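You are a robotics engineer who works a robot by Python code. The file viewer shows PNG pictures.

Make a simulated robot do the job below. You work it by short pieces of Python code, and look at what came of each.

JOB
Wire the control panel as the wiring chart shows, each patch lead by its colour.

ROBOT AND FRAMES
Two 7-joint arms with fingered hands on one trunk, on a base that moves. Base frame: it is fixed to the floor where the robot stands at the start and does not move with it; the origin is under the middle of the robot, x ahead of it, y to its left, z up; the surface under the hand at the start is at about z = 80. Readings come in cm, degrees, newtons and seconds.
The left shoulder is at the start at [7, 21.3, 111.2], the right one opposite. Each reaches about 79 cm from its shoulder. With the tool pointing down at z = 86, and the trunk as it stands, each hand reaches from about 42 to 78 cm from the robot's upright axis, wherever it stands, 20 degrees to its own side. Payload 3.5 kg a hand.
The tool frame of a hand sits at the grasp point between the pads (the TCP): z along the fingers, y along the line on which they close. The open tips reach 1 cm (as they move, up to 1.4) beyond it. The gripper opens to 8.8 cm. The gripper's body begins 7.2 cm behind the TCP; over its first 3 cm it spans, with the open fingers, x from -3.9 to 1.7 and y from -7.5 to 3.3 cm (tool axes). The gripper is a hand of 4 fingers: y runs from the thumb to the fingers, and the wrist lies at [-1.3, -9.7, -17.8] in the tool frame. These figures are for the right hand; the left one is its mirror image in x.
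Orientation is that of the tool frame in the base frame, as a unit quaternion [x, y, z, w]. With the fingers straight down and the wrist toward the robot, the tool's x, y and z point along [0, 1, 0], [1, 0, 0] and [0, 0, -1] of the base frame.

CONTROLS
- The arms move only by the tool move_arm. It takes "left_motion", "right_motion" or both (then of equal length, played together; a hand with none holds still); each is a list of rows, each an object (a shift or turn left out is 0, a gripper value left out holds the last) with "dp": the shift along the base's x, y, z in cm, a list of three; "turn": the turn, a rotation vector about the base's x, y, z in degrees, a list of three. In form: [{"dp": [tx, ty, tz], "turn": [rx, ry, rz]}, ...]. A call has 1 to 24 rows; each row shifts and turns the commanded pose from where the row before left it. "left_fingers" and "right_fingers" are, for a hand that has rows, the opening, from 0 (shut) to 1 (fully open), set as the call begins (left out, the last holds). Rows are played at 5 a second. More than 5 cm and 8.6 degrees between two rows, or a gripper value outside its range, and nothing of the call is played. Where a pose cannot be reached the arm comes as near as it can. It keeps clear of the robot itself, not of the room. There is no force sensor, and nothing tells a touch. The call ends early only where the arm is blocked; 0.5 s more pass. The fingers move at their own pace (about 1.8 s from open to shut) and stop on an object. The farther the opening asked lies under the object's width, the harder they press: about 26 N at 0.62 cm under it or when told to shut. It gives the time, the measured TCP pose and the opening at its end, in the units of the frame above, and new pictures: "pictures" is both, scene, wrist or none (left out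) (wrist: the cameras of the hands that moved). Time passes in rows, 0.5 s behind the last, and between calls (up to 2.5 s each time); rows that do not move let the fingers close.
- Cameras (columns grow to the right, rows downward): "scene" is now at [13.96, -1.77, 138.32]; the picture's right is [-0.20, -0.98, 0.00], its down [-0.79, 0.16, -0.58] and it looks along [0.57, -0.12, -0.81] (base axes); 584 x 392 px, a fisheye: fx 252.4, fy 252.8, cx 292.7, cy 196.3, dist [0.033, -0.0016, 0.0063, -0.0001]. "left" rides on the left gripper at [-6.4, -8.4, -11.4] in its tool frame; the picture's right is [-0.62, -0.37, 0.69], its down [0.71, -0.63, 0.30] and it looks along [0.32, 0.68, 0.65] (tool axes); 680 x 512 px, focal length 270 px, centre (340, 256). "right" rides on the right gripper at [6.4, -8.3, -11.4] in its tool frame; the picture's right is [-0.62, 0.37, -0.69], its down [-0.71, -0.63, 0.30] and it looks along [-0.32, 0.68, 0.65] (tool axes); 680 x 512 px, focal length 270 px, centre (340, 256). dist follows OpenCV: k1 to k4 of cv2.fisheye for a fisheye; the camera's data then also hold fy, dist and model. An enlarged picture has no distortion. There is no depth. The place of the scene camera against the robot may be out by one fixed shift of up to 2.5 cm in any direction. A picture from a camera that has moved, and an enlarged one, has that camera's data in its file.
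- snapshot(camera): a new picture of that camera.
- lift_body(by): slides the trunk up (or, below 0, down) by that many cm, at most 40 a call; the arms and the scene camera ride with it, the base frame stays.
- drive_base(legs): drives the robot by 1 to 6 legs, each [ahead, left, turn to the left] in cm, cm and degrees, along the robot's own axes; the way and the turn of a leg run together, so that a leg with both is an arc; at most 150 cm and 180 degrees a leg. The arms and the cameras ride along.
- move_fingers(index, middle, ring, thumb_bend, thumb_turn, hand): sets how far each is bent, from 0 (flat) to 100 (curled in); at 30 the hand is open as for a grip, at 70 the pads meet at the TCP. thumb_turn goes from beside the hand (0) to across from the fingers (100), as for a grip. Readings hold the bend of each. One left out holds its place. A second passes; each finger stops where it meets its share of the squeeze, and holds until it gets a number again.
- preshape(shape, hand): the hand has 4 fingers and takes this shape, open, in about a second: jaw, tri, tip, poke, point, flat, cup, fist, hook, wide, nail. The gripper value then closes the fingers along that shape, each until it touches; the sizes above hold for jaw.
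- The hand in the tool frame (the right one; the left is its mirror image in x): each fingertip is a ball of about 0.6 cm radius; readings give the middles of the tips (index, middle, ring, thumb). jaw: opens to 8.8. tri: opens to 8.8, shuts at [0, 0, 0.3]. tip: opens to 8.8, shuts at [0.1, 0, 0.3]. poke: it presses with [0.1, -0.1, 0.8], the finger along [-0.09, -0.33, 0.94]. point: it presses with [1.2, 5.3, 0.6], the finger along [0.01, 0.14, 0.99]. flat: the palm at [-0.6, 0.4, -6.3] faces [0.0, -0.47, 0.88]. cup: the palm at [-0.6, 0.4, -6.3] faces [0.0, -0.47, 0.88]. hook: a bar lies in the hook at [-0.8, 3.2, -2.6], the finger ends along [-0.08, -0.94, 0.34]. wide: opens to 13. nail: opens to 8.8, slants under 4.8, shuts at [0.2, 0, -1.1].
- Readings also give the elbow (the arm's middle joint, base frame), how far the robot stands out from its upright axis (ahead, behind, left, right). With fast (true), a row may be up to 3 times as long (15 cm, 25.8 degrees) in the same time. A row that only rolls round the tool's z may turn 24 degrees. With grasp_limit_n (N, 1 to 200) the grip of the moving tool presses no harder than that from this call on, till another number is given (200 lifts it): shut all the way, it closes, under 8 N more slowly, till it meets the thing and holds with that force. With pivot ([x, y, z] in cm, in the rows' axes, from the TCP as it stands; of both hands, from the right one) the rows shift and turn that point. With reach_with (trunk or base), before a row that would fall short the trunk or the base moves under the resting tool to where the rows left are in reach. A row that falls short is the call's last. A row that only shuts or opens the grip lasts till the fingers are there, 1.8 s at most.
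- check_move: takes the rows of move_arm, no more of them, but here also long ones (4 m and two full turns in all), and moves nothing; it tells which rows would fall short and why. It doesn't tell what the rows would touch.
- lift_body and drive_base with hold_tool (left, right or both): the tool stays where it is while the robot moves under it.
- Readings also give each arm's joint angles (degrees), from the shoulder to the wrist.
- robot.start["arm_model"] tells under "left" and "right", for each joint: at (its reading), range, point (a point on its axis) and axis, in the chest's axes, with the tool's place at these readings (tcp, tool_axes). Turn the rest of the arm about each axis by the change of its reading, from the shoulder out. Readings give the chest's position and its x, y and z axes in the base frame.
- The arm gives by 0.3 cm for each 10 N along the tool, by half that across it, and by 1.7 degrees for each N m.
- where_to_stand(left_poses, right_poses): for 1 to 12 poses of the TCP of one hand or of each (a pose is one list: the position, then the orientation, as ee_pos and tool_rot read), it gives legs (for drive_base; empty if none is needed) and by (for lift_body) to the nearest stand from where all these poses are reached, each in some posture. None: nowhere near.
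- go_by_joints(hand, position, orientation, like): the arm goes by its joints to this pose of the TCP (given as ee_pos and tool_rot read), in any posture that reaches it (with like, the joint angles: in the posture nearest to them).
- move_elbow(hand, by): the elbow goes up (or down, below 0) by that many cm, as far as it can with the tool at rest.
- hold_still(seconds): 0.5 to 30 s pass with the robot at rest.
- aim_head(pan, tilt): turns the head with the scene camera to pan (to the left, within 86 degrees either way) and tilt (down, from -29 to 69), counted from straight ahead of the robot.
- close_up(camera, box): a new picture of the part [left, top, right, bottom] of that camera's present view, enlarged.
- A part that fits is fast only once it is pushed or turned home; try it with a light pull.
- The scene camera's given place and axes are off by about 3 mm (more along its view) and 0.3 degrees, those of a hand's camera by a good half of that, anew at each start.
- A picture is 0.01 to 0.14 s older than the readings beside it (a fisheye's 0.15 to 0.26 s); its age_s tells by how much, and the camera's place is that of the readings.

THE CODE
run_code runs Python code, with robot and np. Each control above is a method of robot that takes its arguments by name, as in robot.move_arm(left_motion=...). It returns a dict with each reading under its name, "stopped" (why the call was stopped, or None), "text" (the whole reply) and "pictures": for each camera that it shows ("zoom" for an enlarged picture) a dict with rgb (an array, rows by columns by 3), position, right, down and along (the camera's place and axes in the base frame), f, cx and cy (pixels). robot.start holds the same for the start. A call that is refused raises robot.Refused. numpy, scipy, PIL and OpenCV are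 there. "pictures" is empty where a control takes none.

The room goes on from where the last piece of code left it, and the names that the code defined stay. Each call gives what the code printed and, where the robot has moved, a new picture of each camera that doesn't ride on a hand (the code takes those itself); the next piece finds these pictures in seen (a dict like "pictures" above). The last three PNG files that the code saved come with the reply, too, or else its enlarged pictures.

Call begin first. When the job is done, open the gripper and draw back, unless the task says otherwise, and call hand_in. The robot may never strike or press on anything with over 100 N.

Request:
begin()

```text
The code runs in /workdir/runs/start0.
time_s: 0.0
left_ee_pos: [52.44, 20.01, 110.84]
left_tool_rot: [0.707, 0.707, -0.001, -0.001]
left_finger_gap: 8.77
left_shape: jaw
left_bend: [30.0, 30.0, 30.0, 30.0, 97.0]
left_fingertips: [[-0.45, 4.94, 0.25], [0.87, 5.01, 0.3], [2.25, 4.99, 0.01], [0.05, -4.91, 0.08]]
left_joint angles: [163.3, 22.7, 28.2, 105.5, 38.7, -21.3, -15.9]
left_elbow: [17.48, 31.52, 136.75]
right_ee_pos: [49.61, -26.41, 102.49]
right_tool_rot: [0.707, 0.707, -0.001, -0.001]
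right_finger_gap: 8.75
right_shape: jaw
right_bend: [30.0, 30.0, 30.0, 30.0, 97.0]
right_fingertips: [[0.41, 4.86, 0.16], [-0.94, 5.0, 0.35], [-2.29, 4.99, -0.02], [0.03, -4.96, 0.07]]
right_joint angles: [167.0, 12.1, -4.6, 120.0, 4.2, -8.9, -12.8]
right_elbow: [16.14, -27.93, 138.6]
trunk travel left (down, up): [-67.5, 16.5]
robot x, y, heading: [-0.09, 0.49, -0.1]
stands out: [58.9, 26.5, 38.5, 33.1]
chest position: [0.35, -0.05, 111.13]
chest axes: [[1.0, 0.0, -0.0026], [0.0, 1.0, 0.0001], [0.0026, -0.0001, 1.0]]
head pan, tilt: [-11.5, 54.0]
at 0 s; pictures: scene
```

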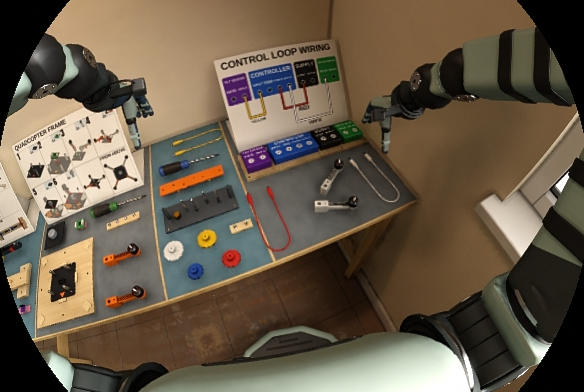

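```python
from PIL import Image
import json
print({k:v for k,v in robot.start.items() if k not in('pictures','text')})
def save(p,name):
    Image.fromarray(p['rgb']).save(name)
r=robot.close_up(camera='scene',box=[205,30,365,150]); save(r['pictures']['zoom'],'a.png'); print({k:v for k,v in r['pictures']['zoom'].items() if k!='rgb'}, r['pictures']['zoom']['rgb'].shape)
r=robot.close_up(camera='scene',box=[230,105,380,185]); save(r['pictures']['zoom'],'b.png')
r=robot.close_up(camera='scene',box=[150,105,420,275]); save(r['pictures']['zoom'],'c.png')
```

```text
{'stopped': None, 'time_s': 0.0, 'left_ee_pos': [52.44, 20.01, 110.84], 'left_tool_rot': [0.707, 0.707, -0.001, -0.001], 'left_finger_gap': 8.77, 'left_shape': 'jaw', 'left_bend': [30.0, 30.0, 30.0, 30.0, 97.0], 'left_fingertips': [[-0.45, 4.94, 0.25], [0.87, 5.01, 0.3], [2.25, 4.99, 0.01], [0.05, -4.91, 0.08]], 'left_joint angles': [163.3, 22.7, 28.2, 105.5, 38.7, -21.3, -15.9], 'left_elbow': [17.48, 31.52, 136.75], 'right_ee_pos': [49.61, -26.41, 102.49], 'right_tool_rot': [0.707, 0.707, -0.001, -0.001], 'right_finger_gap': 8.75, 'right_shape': 'jaw', 'right_bend': [30.0, 30.0, 30.0, 30.0, 97.0], 'right_fingertips': [[0.41, 4.86, 0.16], [-0.94, 5.0, 0.35], [-2.29, 4.99, -0.02], [0.03, -4.96, 0.07]], 'right_joint angles': [167.0, 12.1, -4.6, 120.0, 4.2, -8.9, -12.8], 'right_elbow': [16.14, -27.93, 138.6], 'trunk travel left (down, up)': [-67.5, 16.5], 'robot x, y, heading': [-0.09, 0.49, -0.1], 'stands out': [58.9, 26.5, 38.5, 33.1], 'chest position': [0.35, -0.05, 111.13], 'chest axes': [[1.0, 0.0, -0.0026], [0.0, 1.0, 0.0001], [0.0026, -0.0001, 1.0]], 'head pan, tilt': [-11.5, 54.0], 'arm_model': {'left': {'at': [163.31, 22.71, 28.16, 105.49, 38.66, -21.35, -15.93], 'range': [[-66.0, 170.0], [-23.0, 147.0], [-147.0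, 147.0], [2.0, 144.0], [-84.0, 84.0], [-115.0, 115.0], [-172.0, 172.0]], 'point': [[6.71, 14.55, 0.03], [6.71, 21.3, 0.03], [9.04, 24.71, 7.86], [17.06, 31.43, 25.9], [36.08, 20.59, 21.44], [42.17, 21.31, 17.61], [45.5, 21.31, 13.23]], 'axis': [[0.0, -1.0, 0.0001], [-0.9586, 0.0, 0.2848], [-0.2627, -0.3861, -0.8843], [0.3555, 0.8133, -0.4607], [0.4928, 0.2557, 0.8317], [0.2186, -0.9616, 0.1661], [-0.6051, 0.0, 0.7962]], 'slides': [False, False, False, False, False, False, False], 'tcp': [51.94, 20.05, -0.13], 'tool_axes': [[0.0, 1.0, -0.0001], [1.0, 0.0, 0.0041], [0.0041, -0.0001, -1.0]]}, 'right': {'at': [166.98, 12.07, -4.56, 120.04, 4.24, -8.9, -12.85], 'range': [[-66.0, 170.0], [-23.0, 147.0], [-147.0, 147.0], [2.0, 144.0], [-84.0, 84.0], [-115.0, 115.0], [-172.0, 172.0]], 'point': [[6.71, -14.53, 0.03], [6.71, -21.28, 0.03], [8.64, -23.13, 8.47], [15.94, -27.67, 27.48], [34.04, -27.48, 14.37], [39.23, -27.73, 9.34], [42.56, -27.73, 4.97]], 'axis': [[0.0, -1.0, 0.0001], [0.9749, 0.0, -0.2228], [0.2179, -0.209, 0.9533], [0.1239, 0.9748, 0.1854], [-0.6733, 0.2198, -0.706], [-0.1774, -0.9749, -0.1343], [0.6051, -0.0004, -0.7962]], 'slides': [False, False, False, False, False, False, False], 'tcp': [48.99, -26.48, -8.4], 'tool_axes': [[0.0004, 1.0, -0.0002], [1.0, -0.0004, 0.0041], [0.0041, -0.0002, -1.0]]}}}
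{'position': array([ 13.96,  -1.77, 138.32]), 'right': array([-2.001e-01, -9.798e-01,  4.000e-04]), 'down': array([-0.7947,  0.1621, -0.585 ]), 'along': array([ 0.5731, -0.1174, -0.811 ]), 'f': 770.0, 'cx': 322.1, 'cy': 668.1, 'age_s': 0.219} (584, 584, 3)
at 0 s; pictures: a.png, b.png, c.png
```

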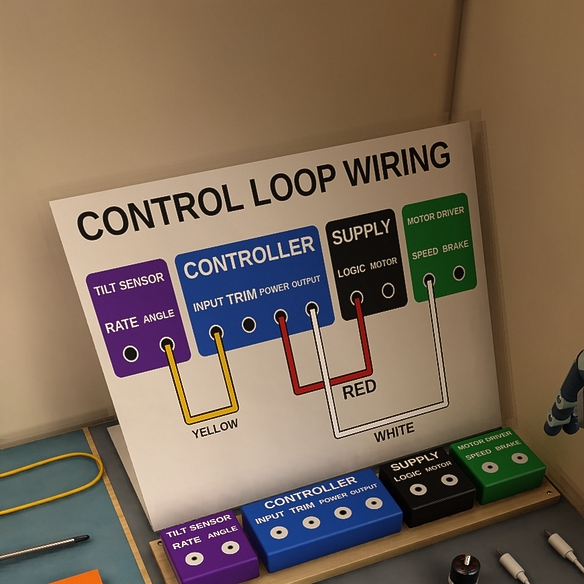

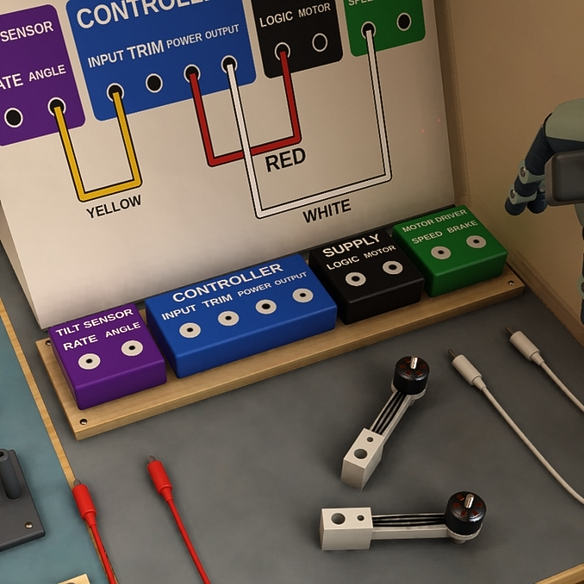

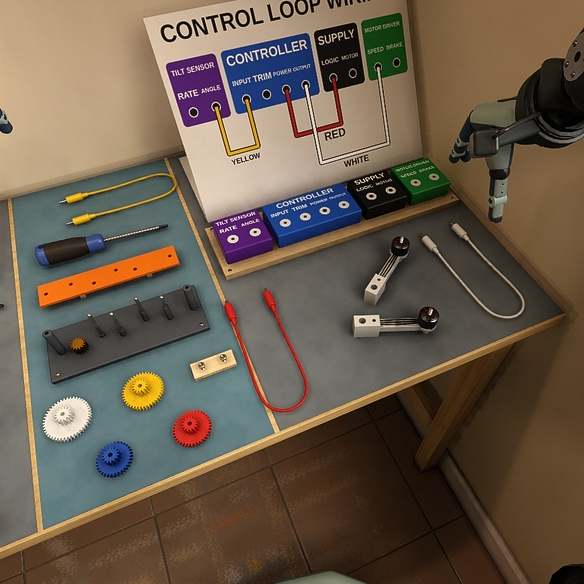

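```python
import cv2
from scipy.spatial.transform import Rotation as R
np.set_printoptions(precision=2,suppress=True)
def ray(p,u,v):
    if 'dist' in p and p.get('dist') is not None and np.any(np.array(p['dist'])!=0):
        K=np.array([[p['f'],0,p['cx']],[0,p.get('fy',p['f']),p['cy']],[0,0,1.]])
        xy=cv2.fisheye.undistortPoints(np.array([[[u,v]]],float),K,np.array(p['dist'],float))[0,0]
    else: xy=[(u-p['cx'])/p['f'],(v-p['cy'])/p['f']]
    d=xy[0]*np.array(p['right'])+xy[1]*np.array(p['down'])+np.array(p['along'])
    return np.array(p['position'],float),d/np.linalg.norm(d)
def onz(p,u,v,z):
    o,d=ray(p,u,v); return o+d*(z-o[2])/d[2]
def proj(p,X):
    d=np.array(X,float)-p['position']; 
    x,y,z=d@p['right'],d@p['down'],d@p['along']
    return np.array([p['cx']+p['f']*x/z,p['cy']+p['f']*y/z])
def tri(obs):
    A=np.zeros((3,3));b=np.zeros(3);rs=[]
    for p,u,v in obs:
        o,d=ray(p,u,v);M=np.eye(3)-np.outer(d,d);A+=M;b+=M@o;rs.append((o,M))
    X=np.linalg.solve(A,b)
    return X,[round(float(np.linalg.norm(M@(X-o))),2) for o,M in rs]
def zoom(cam,box,name=None):
    p=robot.close_up(camera=cam,box=[int(b) for b in box])['pictures']['zoom']
    if name: save(p,name)
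    return p
def snap(cam,name=None):
    p=robot.snapshot(camera=cam)['pictures'][cam]
    if name: save(p,name)
    return p
z1=zoom('scene',[235,175,305,255],'a.png')
wl=snap('left','b.png'); wr=snap('right','c.png')
print({k:v for k,v in wr.items() if k!='rgb'})
print({k:v for k,v in robot.start['pictures']['scene'].items() if k!='rgb'})
```

```text
{'position': array([ 41.13, -20.01, 113.9 ]), 'right': array([ 0.37, -0.62,  0.69]), 'down': array([-0.63, -0.71, -0.3 ]), 'along': array([ 0.68, -0.32, -0.65]), 'f': 270.1, 'cx': 340.0, 'cy': 256.0, 'age_s': 0.029}
{'position': array([ 13.96,  -1.77, 138.32]), 'right': array([-0.2 , -0.98,  0.  ]), 'down': array([-0.79,  0.16, -0.58]), 'along': array([ 0.57, -0.12, -0.81]), 'f': 252.4, 'cx': 292.7, 'cy': 196.3, 'fy': 252.8, 'dist': array([ 0.03, -0.  ,  0.01, -0.  ]), 'model': 'fisheye', 'age_s': 0.219}
at 0 s; pictures: a.png, b.png, c.png
```

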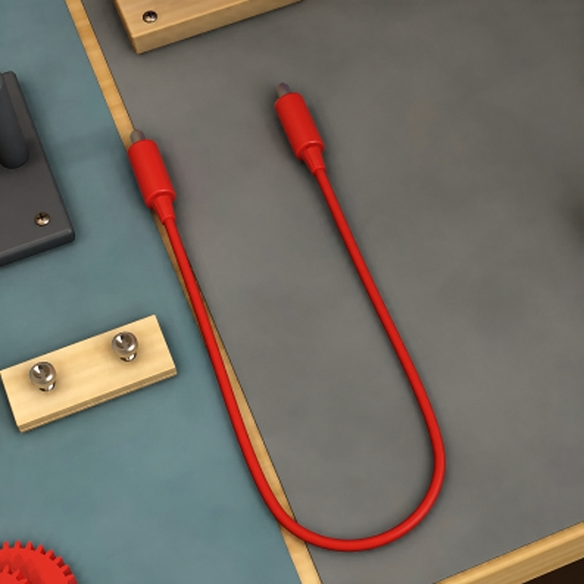

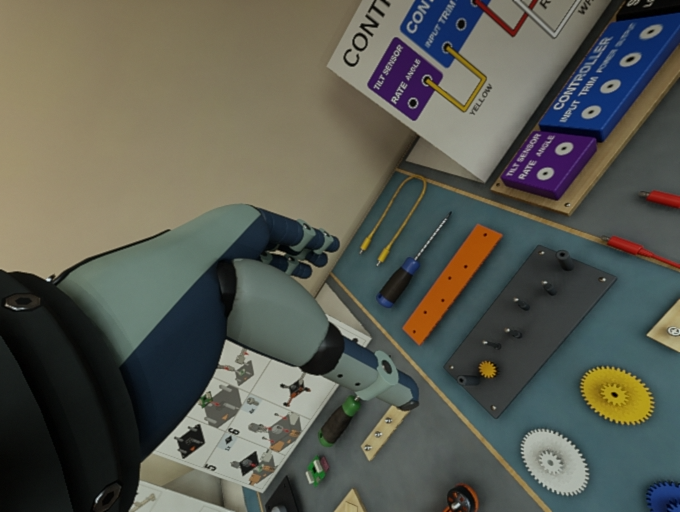

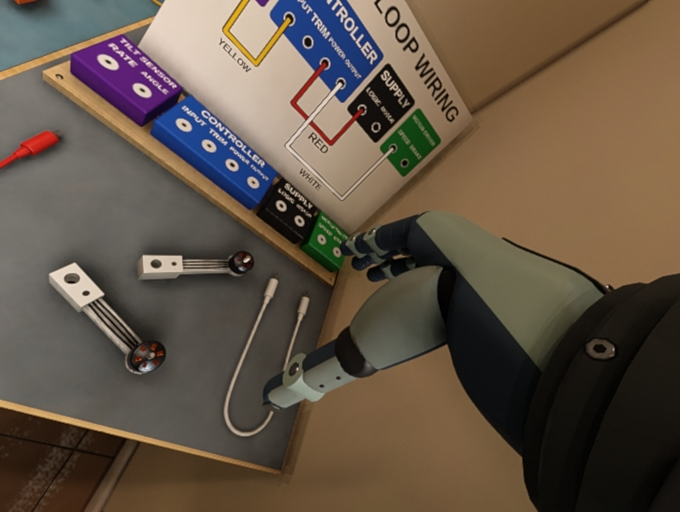

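```python
zl=zoom('left',[490,10,680,220],'a.png')
zr=zoom('right',[60,20,230,190],'b.png')
zr2=zoom('right',[200,140,360,300],'c.png')
for z in (zl,zr,zr2): print({k:v for k,v in z.items() if k!='rgb'},z['rgb'].shape)
```

```text
{'position': array([ 44.29,  13.79, 122.18]), 'right': array([-0.37, -0.62, -0.69]), 'down': array([-0.63,  0.71, -0.3 ]), 'along': array([ 0.68,  0.32, -0.65]), 'f': 658.7, 'cx': -149.0, 'cy': 599.8, 'age_s': 0.042} (512, 680, 3)
{'position': array([ 41.13, -20.01, 113.9 ]), 'right': array([ 0.37, -0.62,  0.69]), 'down': array([-0.63, -0.71, -0.3 ]), 'along': array([ 0.68, -0.32, -0.65]), 'f': 813.6, 'cx': 927.3, 'cy': 710.8, 'age_s': 0.029} (512, 680, 3)
{'position': array([ 41.13, -20.01, 113.9 ]), 'right': array([ 0.37, -0.62,  0.69]), 'down': array([-0.63, -0.71, -0.3 ]), 'along': array([ 0.68, -0.32, -0.65]), 'f': 864.5, 'cx': 532.0, 'cy': 371.2, 'age_s': 0.029} (512, 680, 3)
at 0 s; pictures: a.png, b.png, c.png
```

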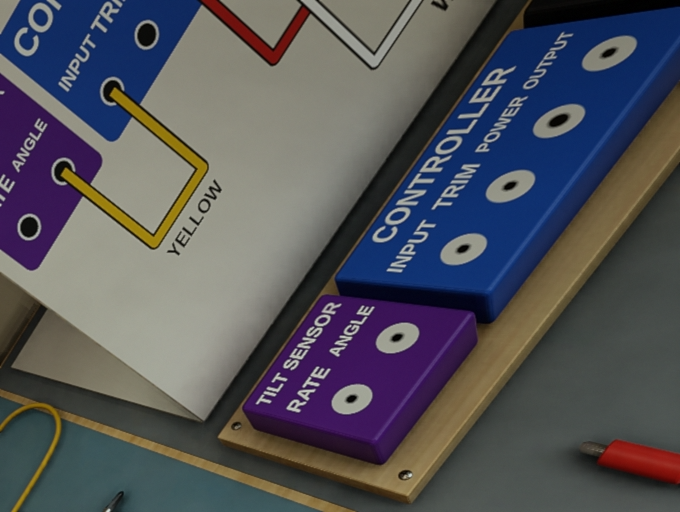

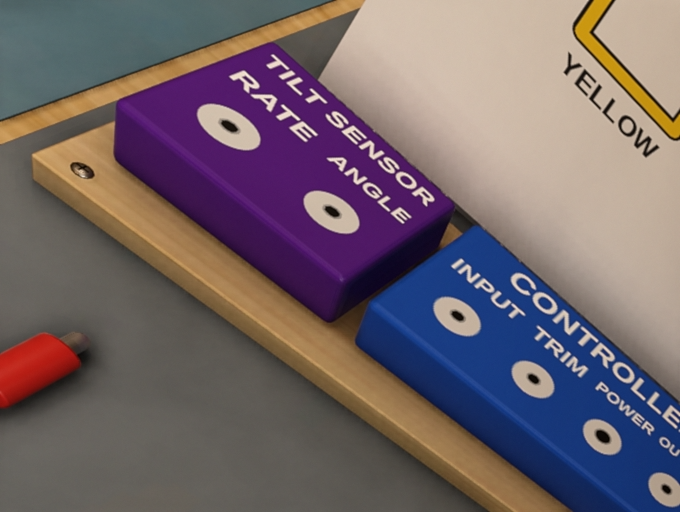

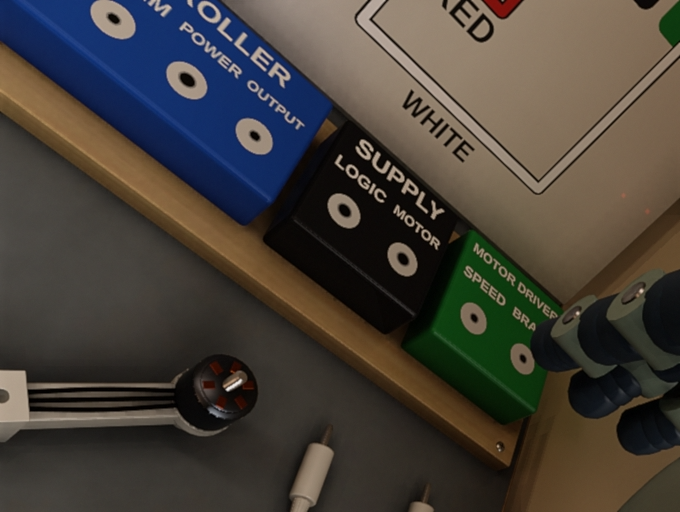

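```python
S={}
for n,a,b in [('RATE',(352,398),(228,126)),('ANGLE',(397,337),(332,211)),('INPUT',(463,248),(457,316)),('TRIM',(510,185),(533,379)),('POWER',(559,120),(602,437)),('OUTPUT',(609,53),(667,489))]:
    X,e=tri([(zl,*a),(zr,*b)]);S[n]=X;print(n,X,e)
print('board corner',tri([(zl,411,500),(zr,33,157)]))
print('screw',tri([(zl,405,475),(zr,82,171)]))
zz=np.mean([v[2] for v in S.values()])
for n,a in [('TRIM',(113,19)),('POWER',(186,80)),('OUTPUT',(254,136)),('LOGIC',(344,211)),('MOTOR',(402,259)),('SPEED',(473,318)),('BRAKE',(523,358))]:
    print(n,onz(zr2,*a,zz))
sc=robot.start['pictures']['scene']
for n,a in [('rt1',(137,133)),('rb1',(163,200)),('rt2',(282,87)),('rb2',(312,150)),('bot',(350,546))]: print(n,onz(z1,*a,80.6))
print('white',onz(zr2,330,428,80.6),onz(zr2,304,498,80.6),onz(zr2,428,487,80.6))
print('yellow',onz(wl,360,253,80.6),onz(wl,377,267,80.6),onz(wl,415,177,80.6))
print('red L',onz(wl,603,239,80.6),onz(wl,640,195,80.6))
print('table corner',onz(wr,281,472,80),onz(wr,340,277,80))
print('chart',tri([(wl,328,68),(sc,214,61)]),tri([(wr,472,120),(sc,337,39)]),onz(zl,203,420,80))
```

```text
RATE [65.1   0.96 83.97] [0.09, 0.09]
ANGLE [65.89 -2.56 83.98] [0.08, 0.08]
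INPUT [66.93 -7.46 83.98] [0.11, 0.11]
TRIM [ 67.65 -10.79  83.99] [0.11, 0.11]
POWER [ 68.35 -14.12  83.98] [0.12, 0.12]
OUTPUT [ 69.11 -17.45  83.98] [0.08, 0.08]
board corner (array([60.42,  3.03, 80.87]), [0.08, 0.08])
screw (array([61.38,  2.22, 81.08]), [0.06, 0.06])
TRIM [ 67.5  -10.79  83.98]
POWER [ 68.19 -14.09  83.98]
OUTPUT [ 68.93 -17.42  83.98]
LOGIC [ 69.97 -22.32  83.98]
MOTOR [ 70.73 -25.8   83.98]
SPEED [ 71.73 -30.48  83.98]
BRAKE [ 72.58 -34.04  83.98]
rt1 [58.3  2.3 80.6]
rb1 [54.85  1.62 80.6 ]
rt2 [59.46 -3.72 80.6 ]
rb2 [56.07 -4.43 80.6 ]
bot [39.24 -3.14 80.6 ]
white [ 63.31 -29.06  80.6 ] [ 59.82 -30.07  80.6 ] [ 64.9  -34.83  80.6 ]
yellow [83.53 29.8  80.6 ] [77.42 28.44 80.6 ] [86.26 10.67 80.6 ]
red L [55.83  3.49 80.6 ] [57.04 -2.35 80.6 ]
table corner [ 44.34 -44.6   80.  ] [ 72.91 -39.06  80.  ]
chart (array([ 94.79,   7.5 , 104.71]), [0.78, 0.78]) (array([100.84, -34.66, 106.5 ]), [1.31, 1.31]) [73.77  4.73 80.  ]
at 0 s; pictures: none, as the robot has not moved
```

```python
def show(r,h):
    print(h,'pos',r[h+'_ee_pos'],'rot',r[h+'_tool_rot'],'gap',r[h+'_finger_gap'],r[h+'_shape'],'bend',r[h+'_bend'],'\n   tips',r[h+'_fingertips'],'\n   q',r[h+'_joint angles'],'elbow',r[h+'_elbow'],'stopped',r['stopped'])
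Z0=[{"dp":[0,0,0]}]
ims=[]
for sh in ['tip','nail','tri']:
    r=robot.preshape(shape=sh,hand='right'); show(r,'right')
    for g in (0.3,0.14):
        r=robot.move_arm(right_motion=Z0*6,right_fingers=g); show(r,'right')
    a=zoom('right',[240,170,500,420])['rgb']; b=zoom('scene',[345,75,435,165])['rgb']
    ims.append(np.hstack([a,cv2.resize(b,(512,512))]))
for im,n in zip(ims,'abc'): Image.fromarray(im).save(n+'.png')
```

```text
right pos [49.62, -26.4, 102.52] rot [0.707, 0.707, -0.001, -0.001] gap 8.79 tip bend [31.0, 90.0, 93.0, 33.0, 97.0] 
   tips [[0.02, 4.91, 0.21], [-0.84, -0.34, -3.51], [-2.06, -0.6, -4.45], [0.03, -4.96, 0.07]] 
   q [167.0, 12.0, -4.5, 120.0, 4.3, -9.0, -12.8] elbow [16.14, -27.93, 138.6] stopped None
right pos [49.51, -26.48, 102.63] rot [0.707, 0.707, -0.001, -0.001] gap 2.49 tip bend [58.0, 93.0, 95.0, 59.0, 100.0] 
   tips [[-0.07, 1.91, 0.32], [-0.68, -0.3, -3.94], [-2.07, -0.61, -4.64], [0.05, -1.89, 0.33]] 
   q [167.2, 12.0, -4.5, 120.1, 4.3, -9.0, -12.8] elbow [16.29, -27.42, 138.4] stopped None
right pos [49.5, -26.48, 102.62] rot [0.707, 0.707, -0.001, -0.001] gap 1.23 tip bend [64.0, 93.0, 95.0, 65.0, 100.0] 
   tips [[0.18, 1.22, 0.35], [-0.68, -0.3, -3.94], [-2.18, -0.57, -4.74], [0.07, -1.23, 0.32]] 
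   q [167.1, 12.0, -4.5, 120.1, 4.3, -9.0, -12.8] elbow [16.21, -27.32, 138.91] stopped None
right pos [49.5, -26.48, 102.62] rot [0.707, 0.707, -0.001, -0.001] gap 8.03 nail bend [31.0, 93.0, 95.0, 35.0, 98.0] 
   tips [[0.02, 4.75, 0.22], [-0.68, -0.3, -3.94], [-2.18, -0.57, -4.74], [-0.03, -4.82, 0.17]] 
   q [167.1, 12.0, -4.5, 120.1, 4.3, -9.0, -12.8] elbow [16.21, -27.32, 138.91] stopped None
right pos [49.5, -26.48, 102.62] rot [0.707, 0.707, -0.001, -0.001] gap 2.62 nail bend [69.0, 93.0, 95.0, 50.0, 100.0] 
   tips [[0.09, 1.86, -0.94], [-0.68, -0.33, -4.05], [-2.09, -0.68, -4.59], [0.12, -2.03, -1.06]] 
   q [167.1, 12.0, -4.5, 120.1, 4.3, -9.0, -12.8] elbow [16.21, -27.32, 138.91] stopped None
right pos [49.5, -26.48, 102.62] rot [0.707, 0.707, -0.001, -0.001] gap 1.25 nail bend [73.0, 93.0, 95.0, 50.0, 100.0] 
   tips [[0.33, 1.19, -0.99], [-0.67, -0.34, -4.01], [-2.09, -0.68, -4.59], [0.24, -1.28, -1.12]] 
   q [167.1, 12.0, -4.5, 120.1, 4.3, -9.0, -12.8] elbow [16.21, -27.32, 138.91] stopped None
right pos [49.5, -26.48, 102.62] rot [0.707, 0.707, -0.001, -0.001] gap 8.06 tri bend [32.0, 33.0, 95.0, 34.0, 97.0] 
   tips [[0.52, 4.69, 0.33], [-0.8, 4.67, 0.34], [-2.09, -0.68, -4.59], [0.08, -4.78, 0.19]] 
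   q [167.1, 12.0, -4.5, 120.1, 4.3, -9.0, -12.8] elbow [16.21, -27.32, 138.91] stopped None
right pos [49.5, -26.48, 102.62] rot [0.707, 0.707, -0.001, -0.001] gap 2.66 tri bend [58.0, 58.0, 95.0, 58.0, 100.0] 
   tips [[0.71, 1.9, 0.35], [-0.86, 1.92, 0.29], [-2.09, -0.68, -4.59], [-0.02, -1.96, 0.19]] 
   q [167.1, 12.0, -4.5, 120.1, 4.3, -9.0, -12.8] elbow [16.21, -27.32, 138.91] stopped None
right pos [49.5, -26.48, 102.62] rot [0.707, 0.707, -0.001, -0.001] gap 1.02 tri bend [65.0, 64.0, 95.0, 67.0, 100.0] 
   tips [[0.67, 1.14, 0.35], [-0.77, 1.22, 0.31], [-2.09, -0.68, -4.59], [0.0, -1.25, 0.35]] 
   q [167.1, 12.0, -4.5, 120.1, 4.3, -9.0, -12.8] elbow [16.21, -27.32, 138.91] stopped None
at 17 s; pictures: scene, a.png, b.png, c.png
```

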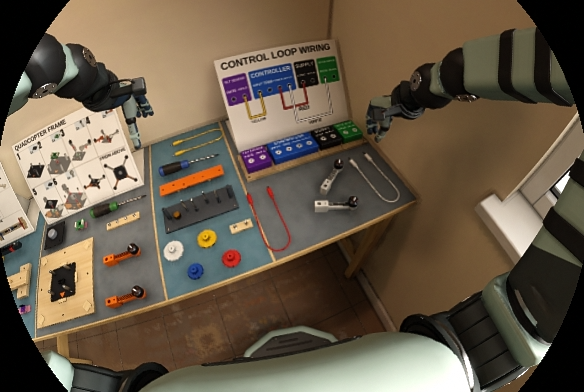

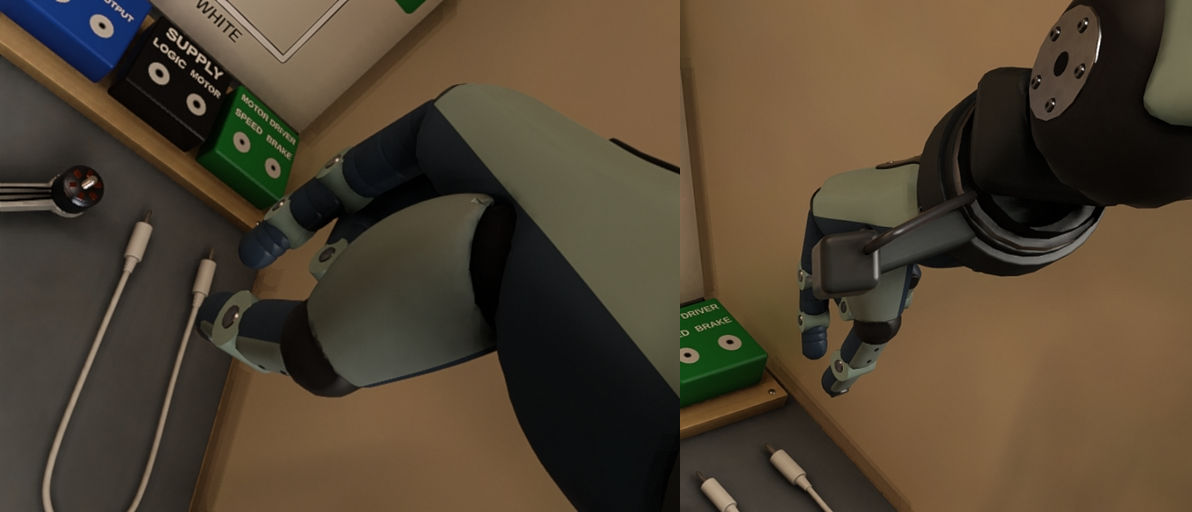

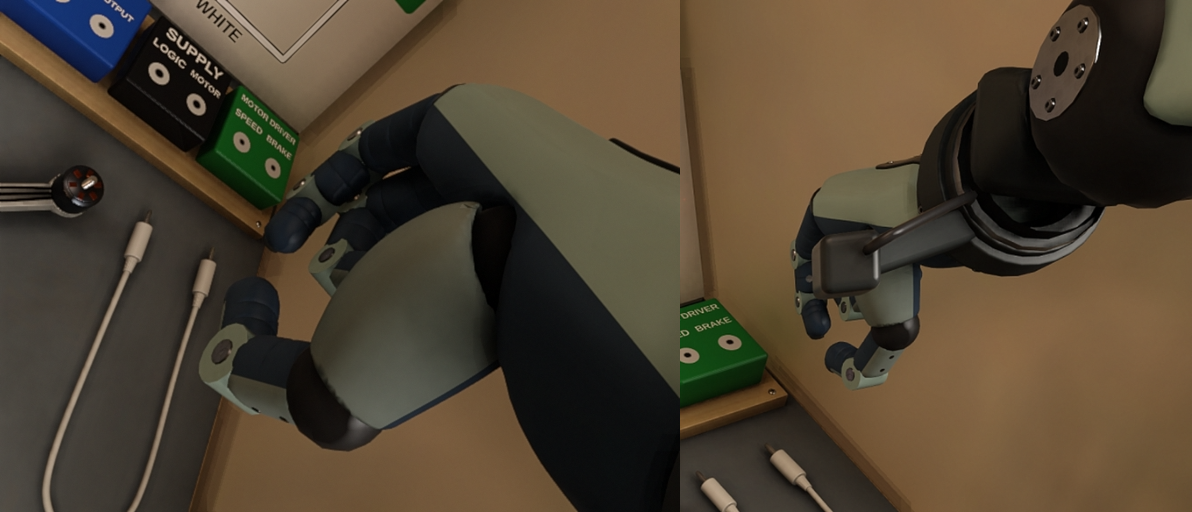

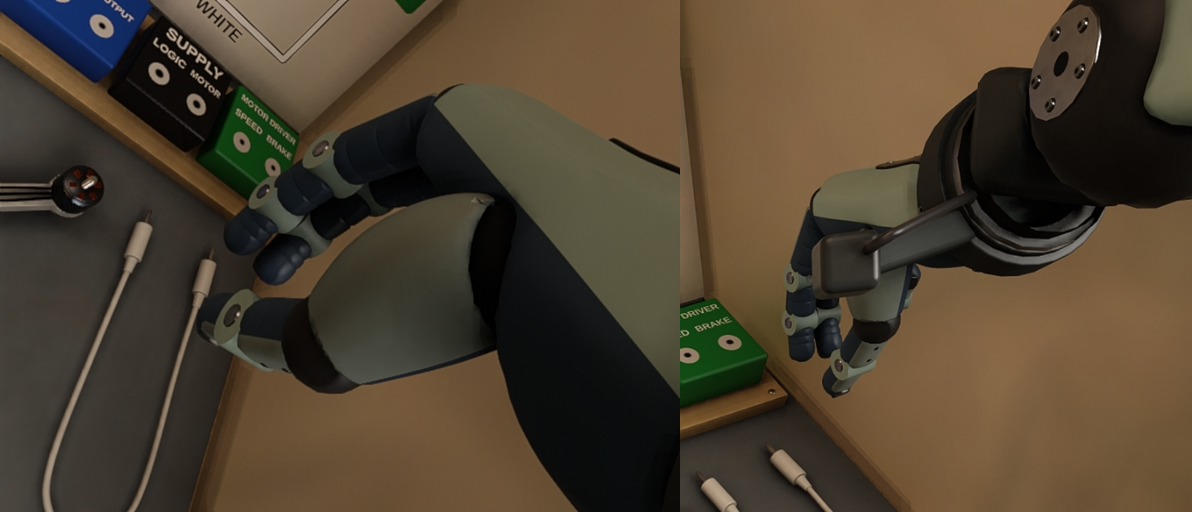

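```python
from scipy.optimize import least_squares
AM=robot.start['arm_model']
st=dict(robot.start); st.update({k:v for k,v in r.items() if k!='pictures'})
def upd(r):
    st.update({k:v for k,v in r.items() if k!='pictures'}); return r
def pose(h): return np.array(st[h+'_ee_pos'],float),R.from_quat(st[h+'_tool_rot'])
def fk(h,q,chest=None):
    m=AM[h];Rr=np.eye(3);t=np.zeros(3);pts=[]
    for i in range(7):
        a=np.array(m['axis'][i]);p=np.array(m['point'][i])
        pts.append(Rr@p+t)
        Ri=R.from_rotvec(a/np.linalg.norm(a)*np.radians(q[i]-m['at'][i])).as_matrix()
        t=t+Rr@(p-Ri@p);Rr=Rr@Ri
    c,C=chest if chest else (np.array(st['chest position']),np.array(st['chest axes']).T)
    return c+C@(Rr@np.array(m['tcp'])+t),C@Rr@np.array(m['tool_axes']).T,np.array([c+C@p for p in pts])
def ik(h,P,Rt,q0=None,chest=None,w=0.002):
    m=AM[h];rg=np.array(m['range']);q0=np.array(st[h+'_joint angles'] if q0 is None else q0,float)
    q0=np.clip(q0,rg[:,0]+.1,rg[:,1]-.1)
    def f(q):
        p,M,_=fk(h,q,chest)
        return np.r_[p-P,20*R.from_matrix(M@Rt.as_matrix().T).as_rotvec(),w*(q-q0)]
    s=least_squares(f,q0,bounds=(rg[:,0],rg[:,1]))
    return s.x,np.linalg.norm(s.fun[:6]),fk(h,s.x,chest)[2]
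th=np.radians(12.25);U=np.array([np.cos(th),np.sin(th),0]);V=np.array([-np.sin(th),np.cos(th),0]);Z=np.array([0,0,1.])
def uv(X): X=np.array(X); return np.array([X@U,X@V,X[2]])
def W(u,v,z): return u*U+v*V+z*Z
def dirn(deg): return np.array([np.cos(np.radians(deg)),np.sin(np.radians(deg)),0])
def Rpick(deg,a):
    h=dirn(deg);a=np.radians(a);z=np.sin(a)*h-np.cos(a)*Z;x=np.cos(a)*h+np.sin(a)*Z
    return R.from_matrix(np.c_[x,np.cross(z,x),z])
def Rins(deg,a):
    h=dirn(deg);a=np.radians(a);z=np.cos(a)*h-np.sin(a)*Z;x=-np.sin(a)*h-np.cos(a)*Z
    return R.from_matrix(np.c_[x,np.cross(z,x),z])
for n,a in [('LOGIC',(344,211)),('MOTOR',(402,259)),('SPEED',(473,318)),('BRAKE',(523,358))]: S[n]=onz(zr2,*a,zz)+[0.15,0,0]
for n in S: print(n,uv(S[n]))
print(fk('right',st['right_joint angles'])[0],pose('right')[0])
for n,P,Rt in [('w2',[63,-35.3,80.8],Rpick(15,42)),('r2',[58,-4,80.8],Rpick(12,42)),('r1',[57,2,80.8],Rpick(12,42))]+[(n+str(d),S[n]+[0,0,2.5],Rins(d,42)) for n in('SPEED','OUTPUT','ANGLE') for d in(-78,-55,-30)]:
    q,e,pts=ik('right',np.array(P),Rt);print(n,q.round(),round(e,2),'elbow',uv(pts[3]),'wrist',uv(pts[5]))
a=zoom('right',[255,255,335,335],'a.png')
zy=zoom('scene',[165,115,235,170],'b.png')
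zw=zoom('scene',[340,140,420,220],'c.png')
```

```text
RATE [ 63.82 -12.87  83.97]
ANGLE [ 63.85 -16.48  83.98]
INPUT [ 63.83 -21.49  83.98]
TRIM [ 63.82 -24.9   83.99]
POWER [ 63.79 -28.3   83.98]
OUTPUT [ 63.83 -31.71  83.98]
LOGIC [ 63.79 -36.69  83.98]
MOTOR [ 63.79 -40.25  83.98]
SPEED [ 63.78 -45.04  83.98]
BRAKE [ 63.85 -48.69  83.98]
[ 49.27 -26.49 102.65] [ 49.5  -26.48 102.62]
w2 [110.  23.  17.  89.  34.  34.  66.] 0.0 elbow [ 26.37 -38.4  117.89] wrist [ 40.79 -38.81  93.17]
r2 [100. -23.  37.  73.  75.  14. 102.] 0.0 elbow [ 31.03 -15.12 113.58] wrist [43.04 -6.49 93.18]
r1 [ 92. -23.  53.  60.  84.  25.  91.] 1.2 elbow [ 30.98 -14.58 110.15] wrist [43.16 -1.88 93.54]
SPEED-78 [104. -12. -16.  57.  21.  -3. -23.] 0.0 elbow [ 31.72 -23.05 115.34] wrist [ 54.14 -32.62  99.31]
SPEED-55 [111.  -4. -14.  71.  -2.  16. -46.] 0.0 elbow [ 30.52 -27.33 119.05] wrist [ 50.06 -37.37  99.31]
SPEED-30 [109.  10. -17.  65. -33.  13. -75.] 0.0 elbow [ 28.78 -33.96 118.  ] wrist [ 48.1  -43.88  99.31]
OUTPUT-78 [105. -23.  -0.  57.  39.  -6. -24.] 0.0 elbow [ 31.17 -16.81 115.58] wrist [ 54.19 -19.3   99.32]
OUTPUT-55 [115. -20.  -6.  78.  13.  15. -32.] 0.0 elbow [ 30.31 -18.36 120.27] wrist [ 50.11 -24.05  99.31]
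OUTPUT-30 [116.  -8. -11.  82. -20.  24. -65.] 0.0 elbow [ 30.08 -24.6  121.48] wrist [ 48.16 -30.56  99.31]
ANGLE-78 [ 83. -23.  90.  17.  57.  57. -95.] 0.02 elbow [ 30.64 -13.96 107.98] wrist [54.2  -4.07 99.3 ]
ANGLE-55 [111. -23.  25.  67.  43.  13. -42.] 0.0 elbow [ 30.38 -15.45 118.05] wrist [50.13 -8.82 99.31]
ANGLE-30 [120. -23.   6.  83.   4.  23. -51.] 0.0 elbow [ 29.27 -16.1  121.97] wrist [ 48.17 -15.33  99.31]
at 17 s; pictures: a.png, b.png, c.png
```

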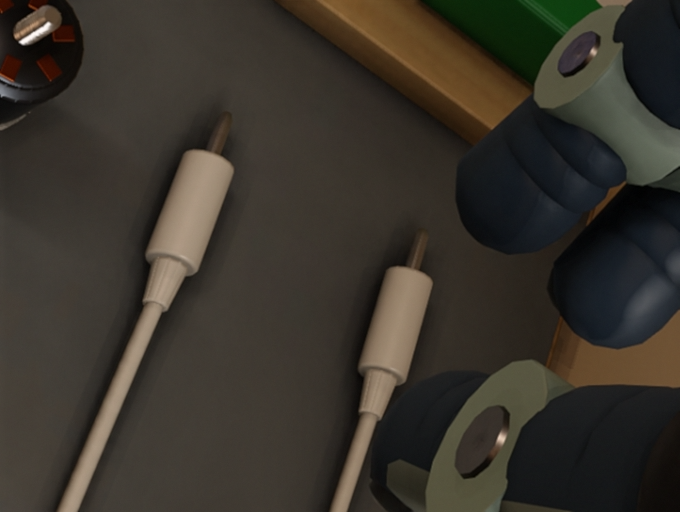

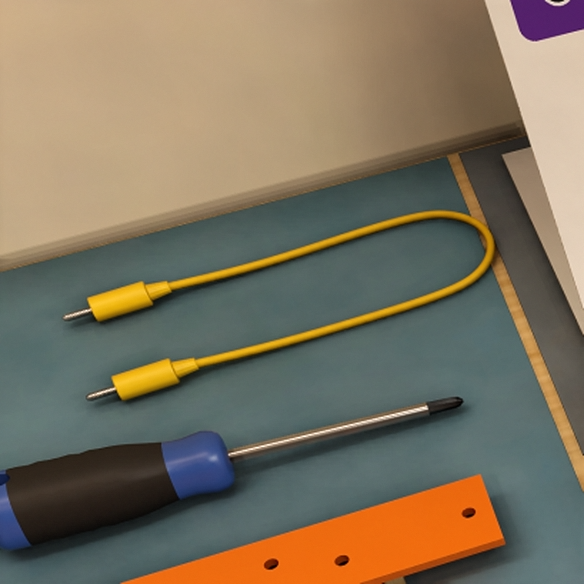

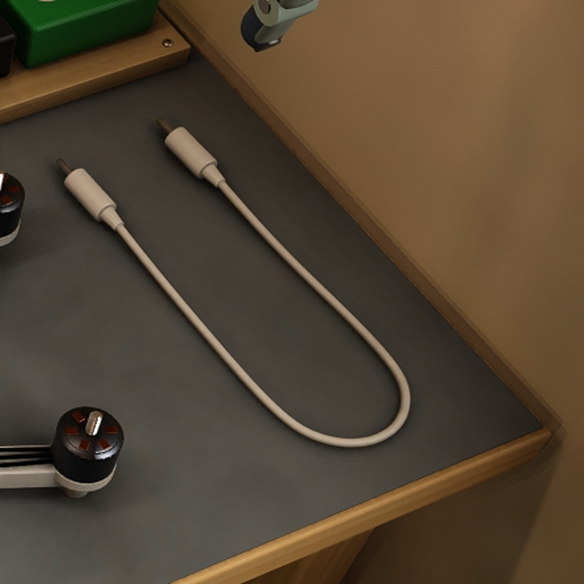

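```python
zA=a
for n,pts in [('w2',[(423,230),(408,272),(383,373),(370,415)]),('w1',[(226,113),(208,159),(173,263),(155,305)])]:
    X=[onz(zA,*p,80.6) for p in pts];print(n,X,[round(np.linalg.norm(X[i]-X[i+1]),2) for i in range(3)],np.degrees(np.arctan2(*(X[0]-X[3])[[1,0]])))
def rows_to(P0,R0,P,Rt,step=3.0,astep=7.5,n=None):
    d=np.array(P,float)-P0;rv=np.degrees((Rt*R0.inv()).as_rotvec())
    n=n or max(1,int(np.ceil(max(np.linalg.norm(d)/step,np.linalg.norm(rv)/astep))))
    return [{'dp':(d/n).tolist(),'turn':(rv/n).tolist()} for _ in range(n)]
def play(h,rows,f=None,**kw):
    r=None
    for i in range(0,len(rows),24):
        k={h+'_motion':rows[i:i+24]}
        if f is not None and i==0: k[h+'_fingers']=f
        r=upd(robot.move_arm(**k,**kw))
        if r['stopped']: print('STOPPED',r['stopped']);break
    return r
def go(h,P=None,Rt=None,f=None,step=3.0,astep=7.5,quiet=False,**kw):
    P0,R0=pose(h);P=P0 if P is None else np.array(P,float);Rt=R0 if Rt is None else Rt
    r=play(h,rows_to(P0,R0,P,Rt,step,astep),f,**kw)
    P1,R1=pose(h)
    if not quiet: print(h,'at',P1,'err',P1-P,np.degrees((R1*Rt.inv()).as_rotvec()),'gap',st[h+'_finger_gap'],'q',np.round(st[h+'_joint angles']),'elbow uv',uv(st[h+'_elbow']),'t',st['time_s'])
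    return r
def chk(h,P,Rt):
    P0,R0=pose(h);rows=rows_to(P0,R0,P,Rt,3,7.5)
    if len(rows)>24: rows=rows_to(P0,R0,P,Rt,n=24)
    print(robot.check_move(**{h+'_motion':rows})['text'][:600])
upd(robot.preshape(shape='tip',hand='right'))
chk('right',[61,-34,90],Rpick(15,42))
r=go('right',[61,-34,90],Rpick(15,42),f=0.34)
print(r['text'])
w=snap('right','a.png')
```

```text
w2 [array([ 64.96, -34.77,  80.6 ]), array([ 63.77, -35.03,  80.6 ]), array([ 61.29, -35.86,  80.6 ]), array([ 60.26, -36.13,  80.6 ])] [np.float64(1.21), np.float64(2.62), np.float64(1.07)] 16.160420191806658
w1 [array([ 63.3, -29. ,  80.6]), array([ 62.09, -29.33,  80.6 ]), array([ 59.61, -30.14,  80.6 ]), array([ 58.6 , -30.39,  80.6 ])] [np.float64(1.25), np.float64(2.61), np.float64(1.04)] 16.48025295210921
every row is in reach
right fingertips at the last pose, as now bent (base frame): [[62.4, -38.4, 89.8], [57.9, -34.4, 92.3], [56.3, -34.6, 92.0], [59.8, -29.3, 89.8]]
right at [ 60.98 -34.09  89.94] err [-0.02 -0.09 -0.06] [ 0.13 -0.19 -0.19] gap 2.76 q [129.  15.   8. 104.  34.  27.  76.] elbow uv [ 23.76 -34.59 127.08] t 20.7
time_s: 20.7
left_ee_pos: [52.49, 20.02, 110.86]
left_tool_rot: [0.707, 0.707, -0.001, -0.001]
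left_finger_gap: 8.77
left_shape: jaw
left_bend: [30.0, 30.0, 30.0, 30.0, 97.0]
left_fingertips: [[-0.45, 4.94, 0.25], [0.87, 5.01, 0.3], [2.25, 4.99, 0.01], [0.05, -4.91, 0.08]]
left_joint angles: [163.4, 22.7, 28.2, 105.5, 38.7, -21.5, -16.0]
left_elbow: [17.3, 31.48, 137.02]
right_ee_pos: [60.98, -34.09, 89.94]
right_tool_rot: [0.925, 0.12, 0.357, -0.047]
right_finger_gap: 2.76
right_shape: tip
right_bend: [55.0, 93.0, 95.0, 57.0, 100.0]
right_fingertips: [[0.04, 2.1, 0.31], [-0.67, -0.37, -3.87], [-2.06, -0.61, -4.7], [0.03, -2.22, 0.32]]
right_joint angles: [129.0, 15.4, 7.7, 104.0, 34.3, 27.0, 76.1]
right_elbow: [30.56, -28.76, 127.08]
right joints allow a turn about the tool's z of: [180.0, -80.0]
trunk travel left (down, up): [-67.5, 16.5]
robot x, y, heading: [-0.09, 0.49, -0.1]
stands out: [62.8, 26.5, 38.6, 39.1]
chest position: [0.44, -0.04, 111.08]
chest axes: [[1.0, 0.0, -0.0035], [0.0, 1.0, 0.0001], [0.0035, -0.0001, 1.0]]
head pan, tilt: [-11.5, 54.0]
at 21 s; pictures: scene, a.png
```

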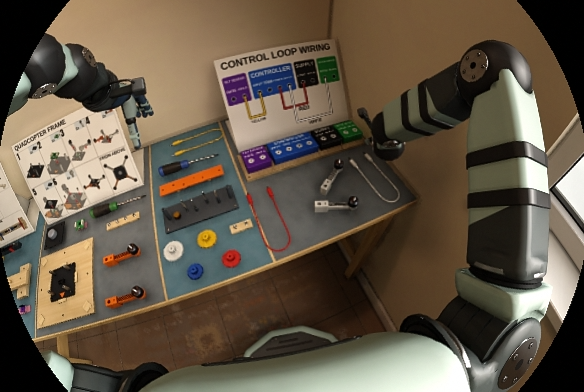

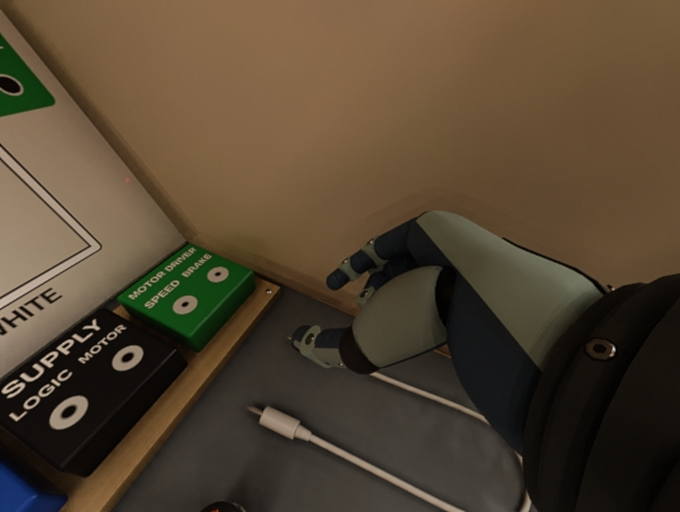

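```python
zB=zoom('right',[235,380,325,460],'a.png')
zC=zoom('right',[160,230,290,340],'b.png')
zD=zoom('right',[20,310,170,450],'c.png')
```

```text
at 21 s; pictures: a.png, b.png, c.png
```

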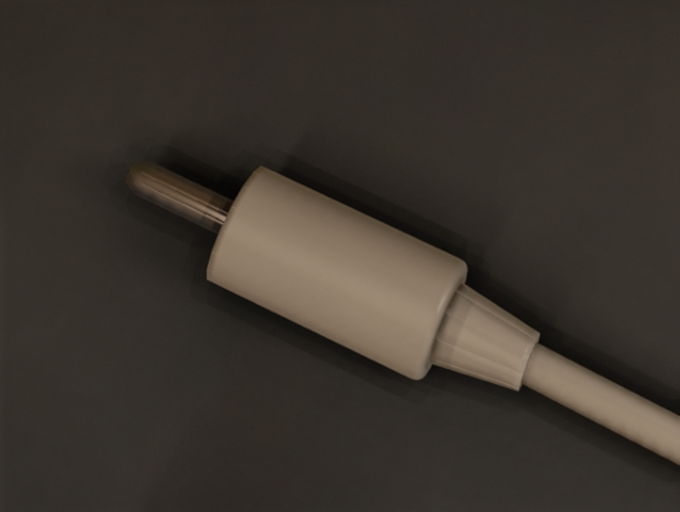

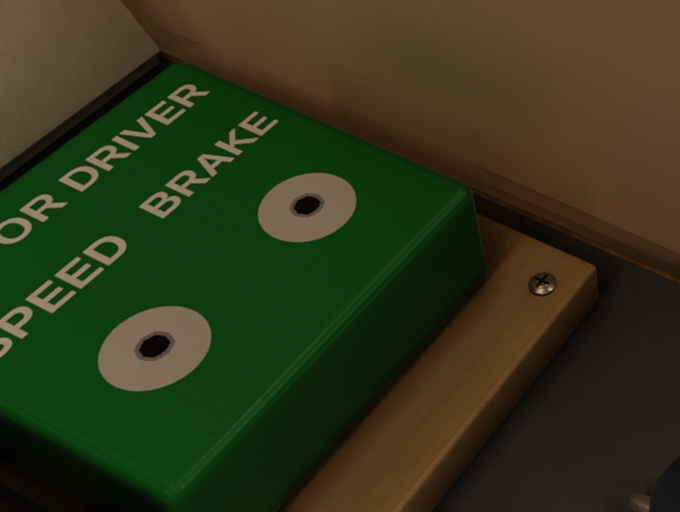

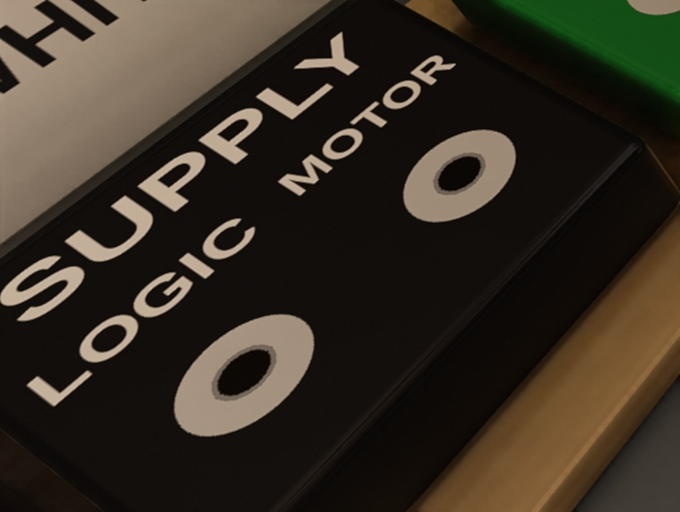

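```python
for n,a,b in [('tip',(226,113),(127,175)),('front',(209,163),(236,222)),('back',(173,261),(443,320)),('rel',(155,305),(530,363))]:
    print(n,tri([(zA,*a),(zB,*b)]))
for n,z,a,b in [('SPEED',zC,(473,318),(155,347)),('BRAKE',zC,(523,358),(307,206)),('LOGIC',zD,(344,211),(244,373)),('MOTOR',zD,(402,259),(459,174))]:
    X,e=tri([(zr2,*a),(z,*b)]);print(n,X,e,uv(X))
print('w2 tip',tri([(zA,423,230),(zC,629,499)]))
print('dia',np.linalg.norm(onz(zB,350,204,80.6)-onz(zB,305,328,80.6)),'pin',np.linalg.norm(onz(zB,190,182,80.6)-onz(zB,175,215,80.6)))
print('ring',np.linalg.norm(onz(zC,99,362,84)-onz(zC,211,333,84)),'hole',np.linalg.norm(onz(zC,139,351,84)-onz(zC,170,342,84)),np.linalg.norm(onz(zC,134,353,84)-onz(zC,175,340,84)))
print('edge',uv(onz(zC,640,262,80)),uv(onz(zC,597,298,80)))
```

```text
tip (array([ 63.2 , -28.9 ,  80.79]), [0.05, 0.05])
front (array([ 61.89, -29.3 ,  80.86]), [0.04, 0.04])
back (array([ 59.45, -29.98,  80.98]), [0.03, 0.03])
rel (array([ 58.47, -30.27,  80.87]), [0.03, 0.03])
SPEED [ 71.13 -30.31  84.54] [0.03, 0.03] [ 63.08 -44.71  84.54]
BRAKE [ 71.11 -33.39  85.38] [0.01, 0.01] [ 62.41 -47.72  85.38]
LOGIC [ 69.59 -22.31  84.34] [0.03, 0.03] [ 63.27 -36.56  84.34]
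MOTOR [ 70.35 -25.75  84.32] [0.04, 0.04] [ 63.28 -40.09  84.32]
w2 tip (array([ 64.87, -34.66,  80.73]), [0.05, 0.05])
dia 1.2457942179114574 pin 0.34837091029019923
ring 1.6942843604744708 hole 0.47048371318033044 0.6247553563005831
edge [ 59.17 -52.96  80.  ] [ 59.45 -51.66  80.  ]
at 21 s; pictures: none, as the robot has not moved
```

```python
PIN=np.array([0.1,0,0.33])
def tcp_for(X,Rt,off=PIN): return np.array(X,float)-Rt.apply(off)
def tipsW(h):
    P,Rt=pose(h);return P+Rt.apply(np.array(st[h+'_fingertips']))
def mark(p,pts,name,col=(0,255,0)):
    im=p['rgb'].copy()
    for X in pts:
        u=proj(p,X);cv2.drawMarker(im,(int(round(u[0])),int(round(u[1]))),col,cv2.MARKER_CROSS,12,1)
    Image.fromarray(im).save(name)
def zoomat(cam,X,half,name=None,pts=None,base=None):
    if cam=='scene':
        p=base or snap(cam);d=np.array(X)-p['position'];v=np.array([[[d@p['right'],d@p['down'],d@p['along']]]])
        K=np.array([[p['f'],0,p['cx']],[0,p['fy'],p['cy']],[0,0,1.]])
        c=cv2.fisheye.projectPoints(v,np.zeros(3),np.zeros(3),K,np.array(p['dist'],float))[0][0,0];Wd,Hd=584,392;hw=half
    else:
        p=base or snap(cam);c=proj(p,X);Wd,Hd=680,512;hw=half*4/3
    c[0]=np.clip(c[0],hw,Wd-hw);c[1]=np.clip(c[1],half,Hd-half)
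    z=zoom(cam,[c[0]-hw,c[1]-half,c[0]+hw,c[1]+half])
    if name: mark(z,pts if pts is not None else [],name)
    return z
G=np.array([62.35,-35.37,80.75]);Rp=Rpick(16.3,42)
go('right',tcp_for(G+[0,0,4],Rp),Rp,f=0.3)
go('right',tcp_for(G+[0,0,1.6],Rp),Rp,step=1)
T=tipsW('right');print(T)
z=zoomat('right',G,55,'a.png',[G,T[0],T[3]])
zE=snap('right','b.png')
```

```text
right at [ 62.03 -35.44  84.82] err [-0.04  0.01 -0.11] [-0.35  0.17 -0.05] gap 2.5 q [120.  17.   6.  97.  29.  30.  73.] elbow uv [ 26.02 -35.89 123.19] t 21.7
right at [ 62.03 -35.55  82.77] err [-0.04 -0.1   0.24] [ 0.33  0.01 -0.16] gap 2.5 q [116.  17.   6.  95.  28.  32.  73.] elbow uv [ 26.68 -35.91 121.02] t 22.8
[[ 62.88 -37.29  82.53]
 [ 58.96 -36.07  85.2 ]
 [ 57.37 -36.28  84.88]
 [ 61.63 -33.58  82.55]]
at 23 s; pictures: scene, a.png, b.png
```

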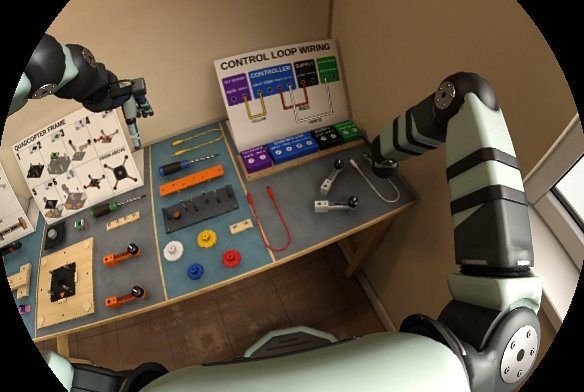

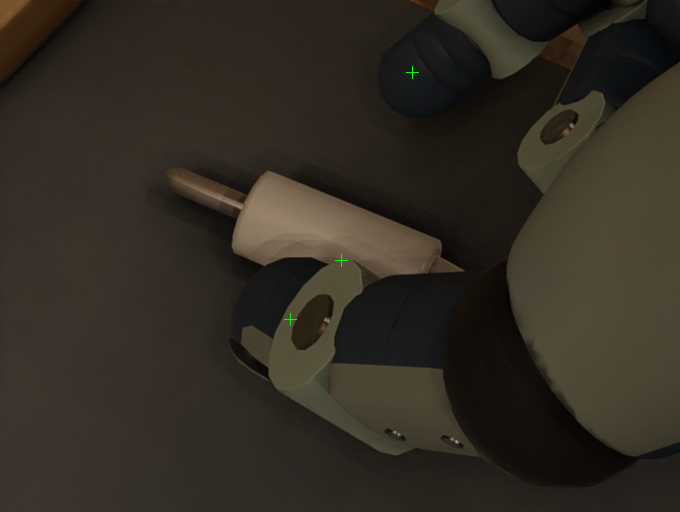

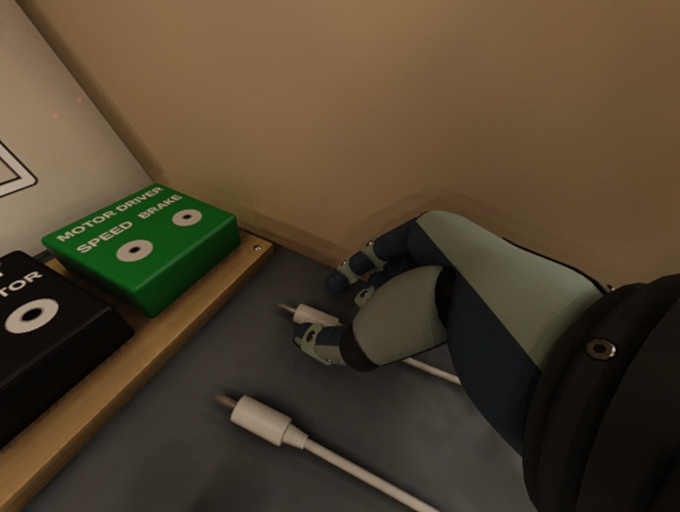

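```python
zF=z
print('tip',tri([(zA,423,230),(zF,166,175)]),'front',tri([(zA,408,275),(zF,253,210)]))
zG=zoom('right',[105,190,215,275],'a.png')
zH=zoom('right',[205,380,315,465],'b.png')
```

```text
tip (array([ 65.61, -35.2 ,  79.7 ]), [0.03, 0.03]) front (array([ 63.97, -35.3 ,  80.26]), [0.07, 0.07])
at 23 s; pictures: a.png, b.png
```

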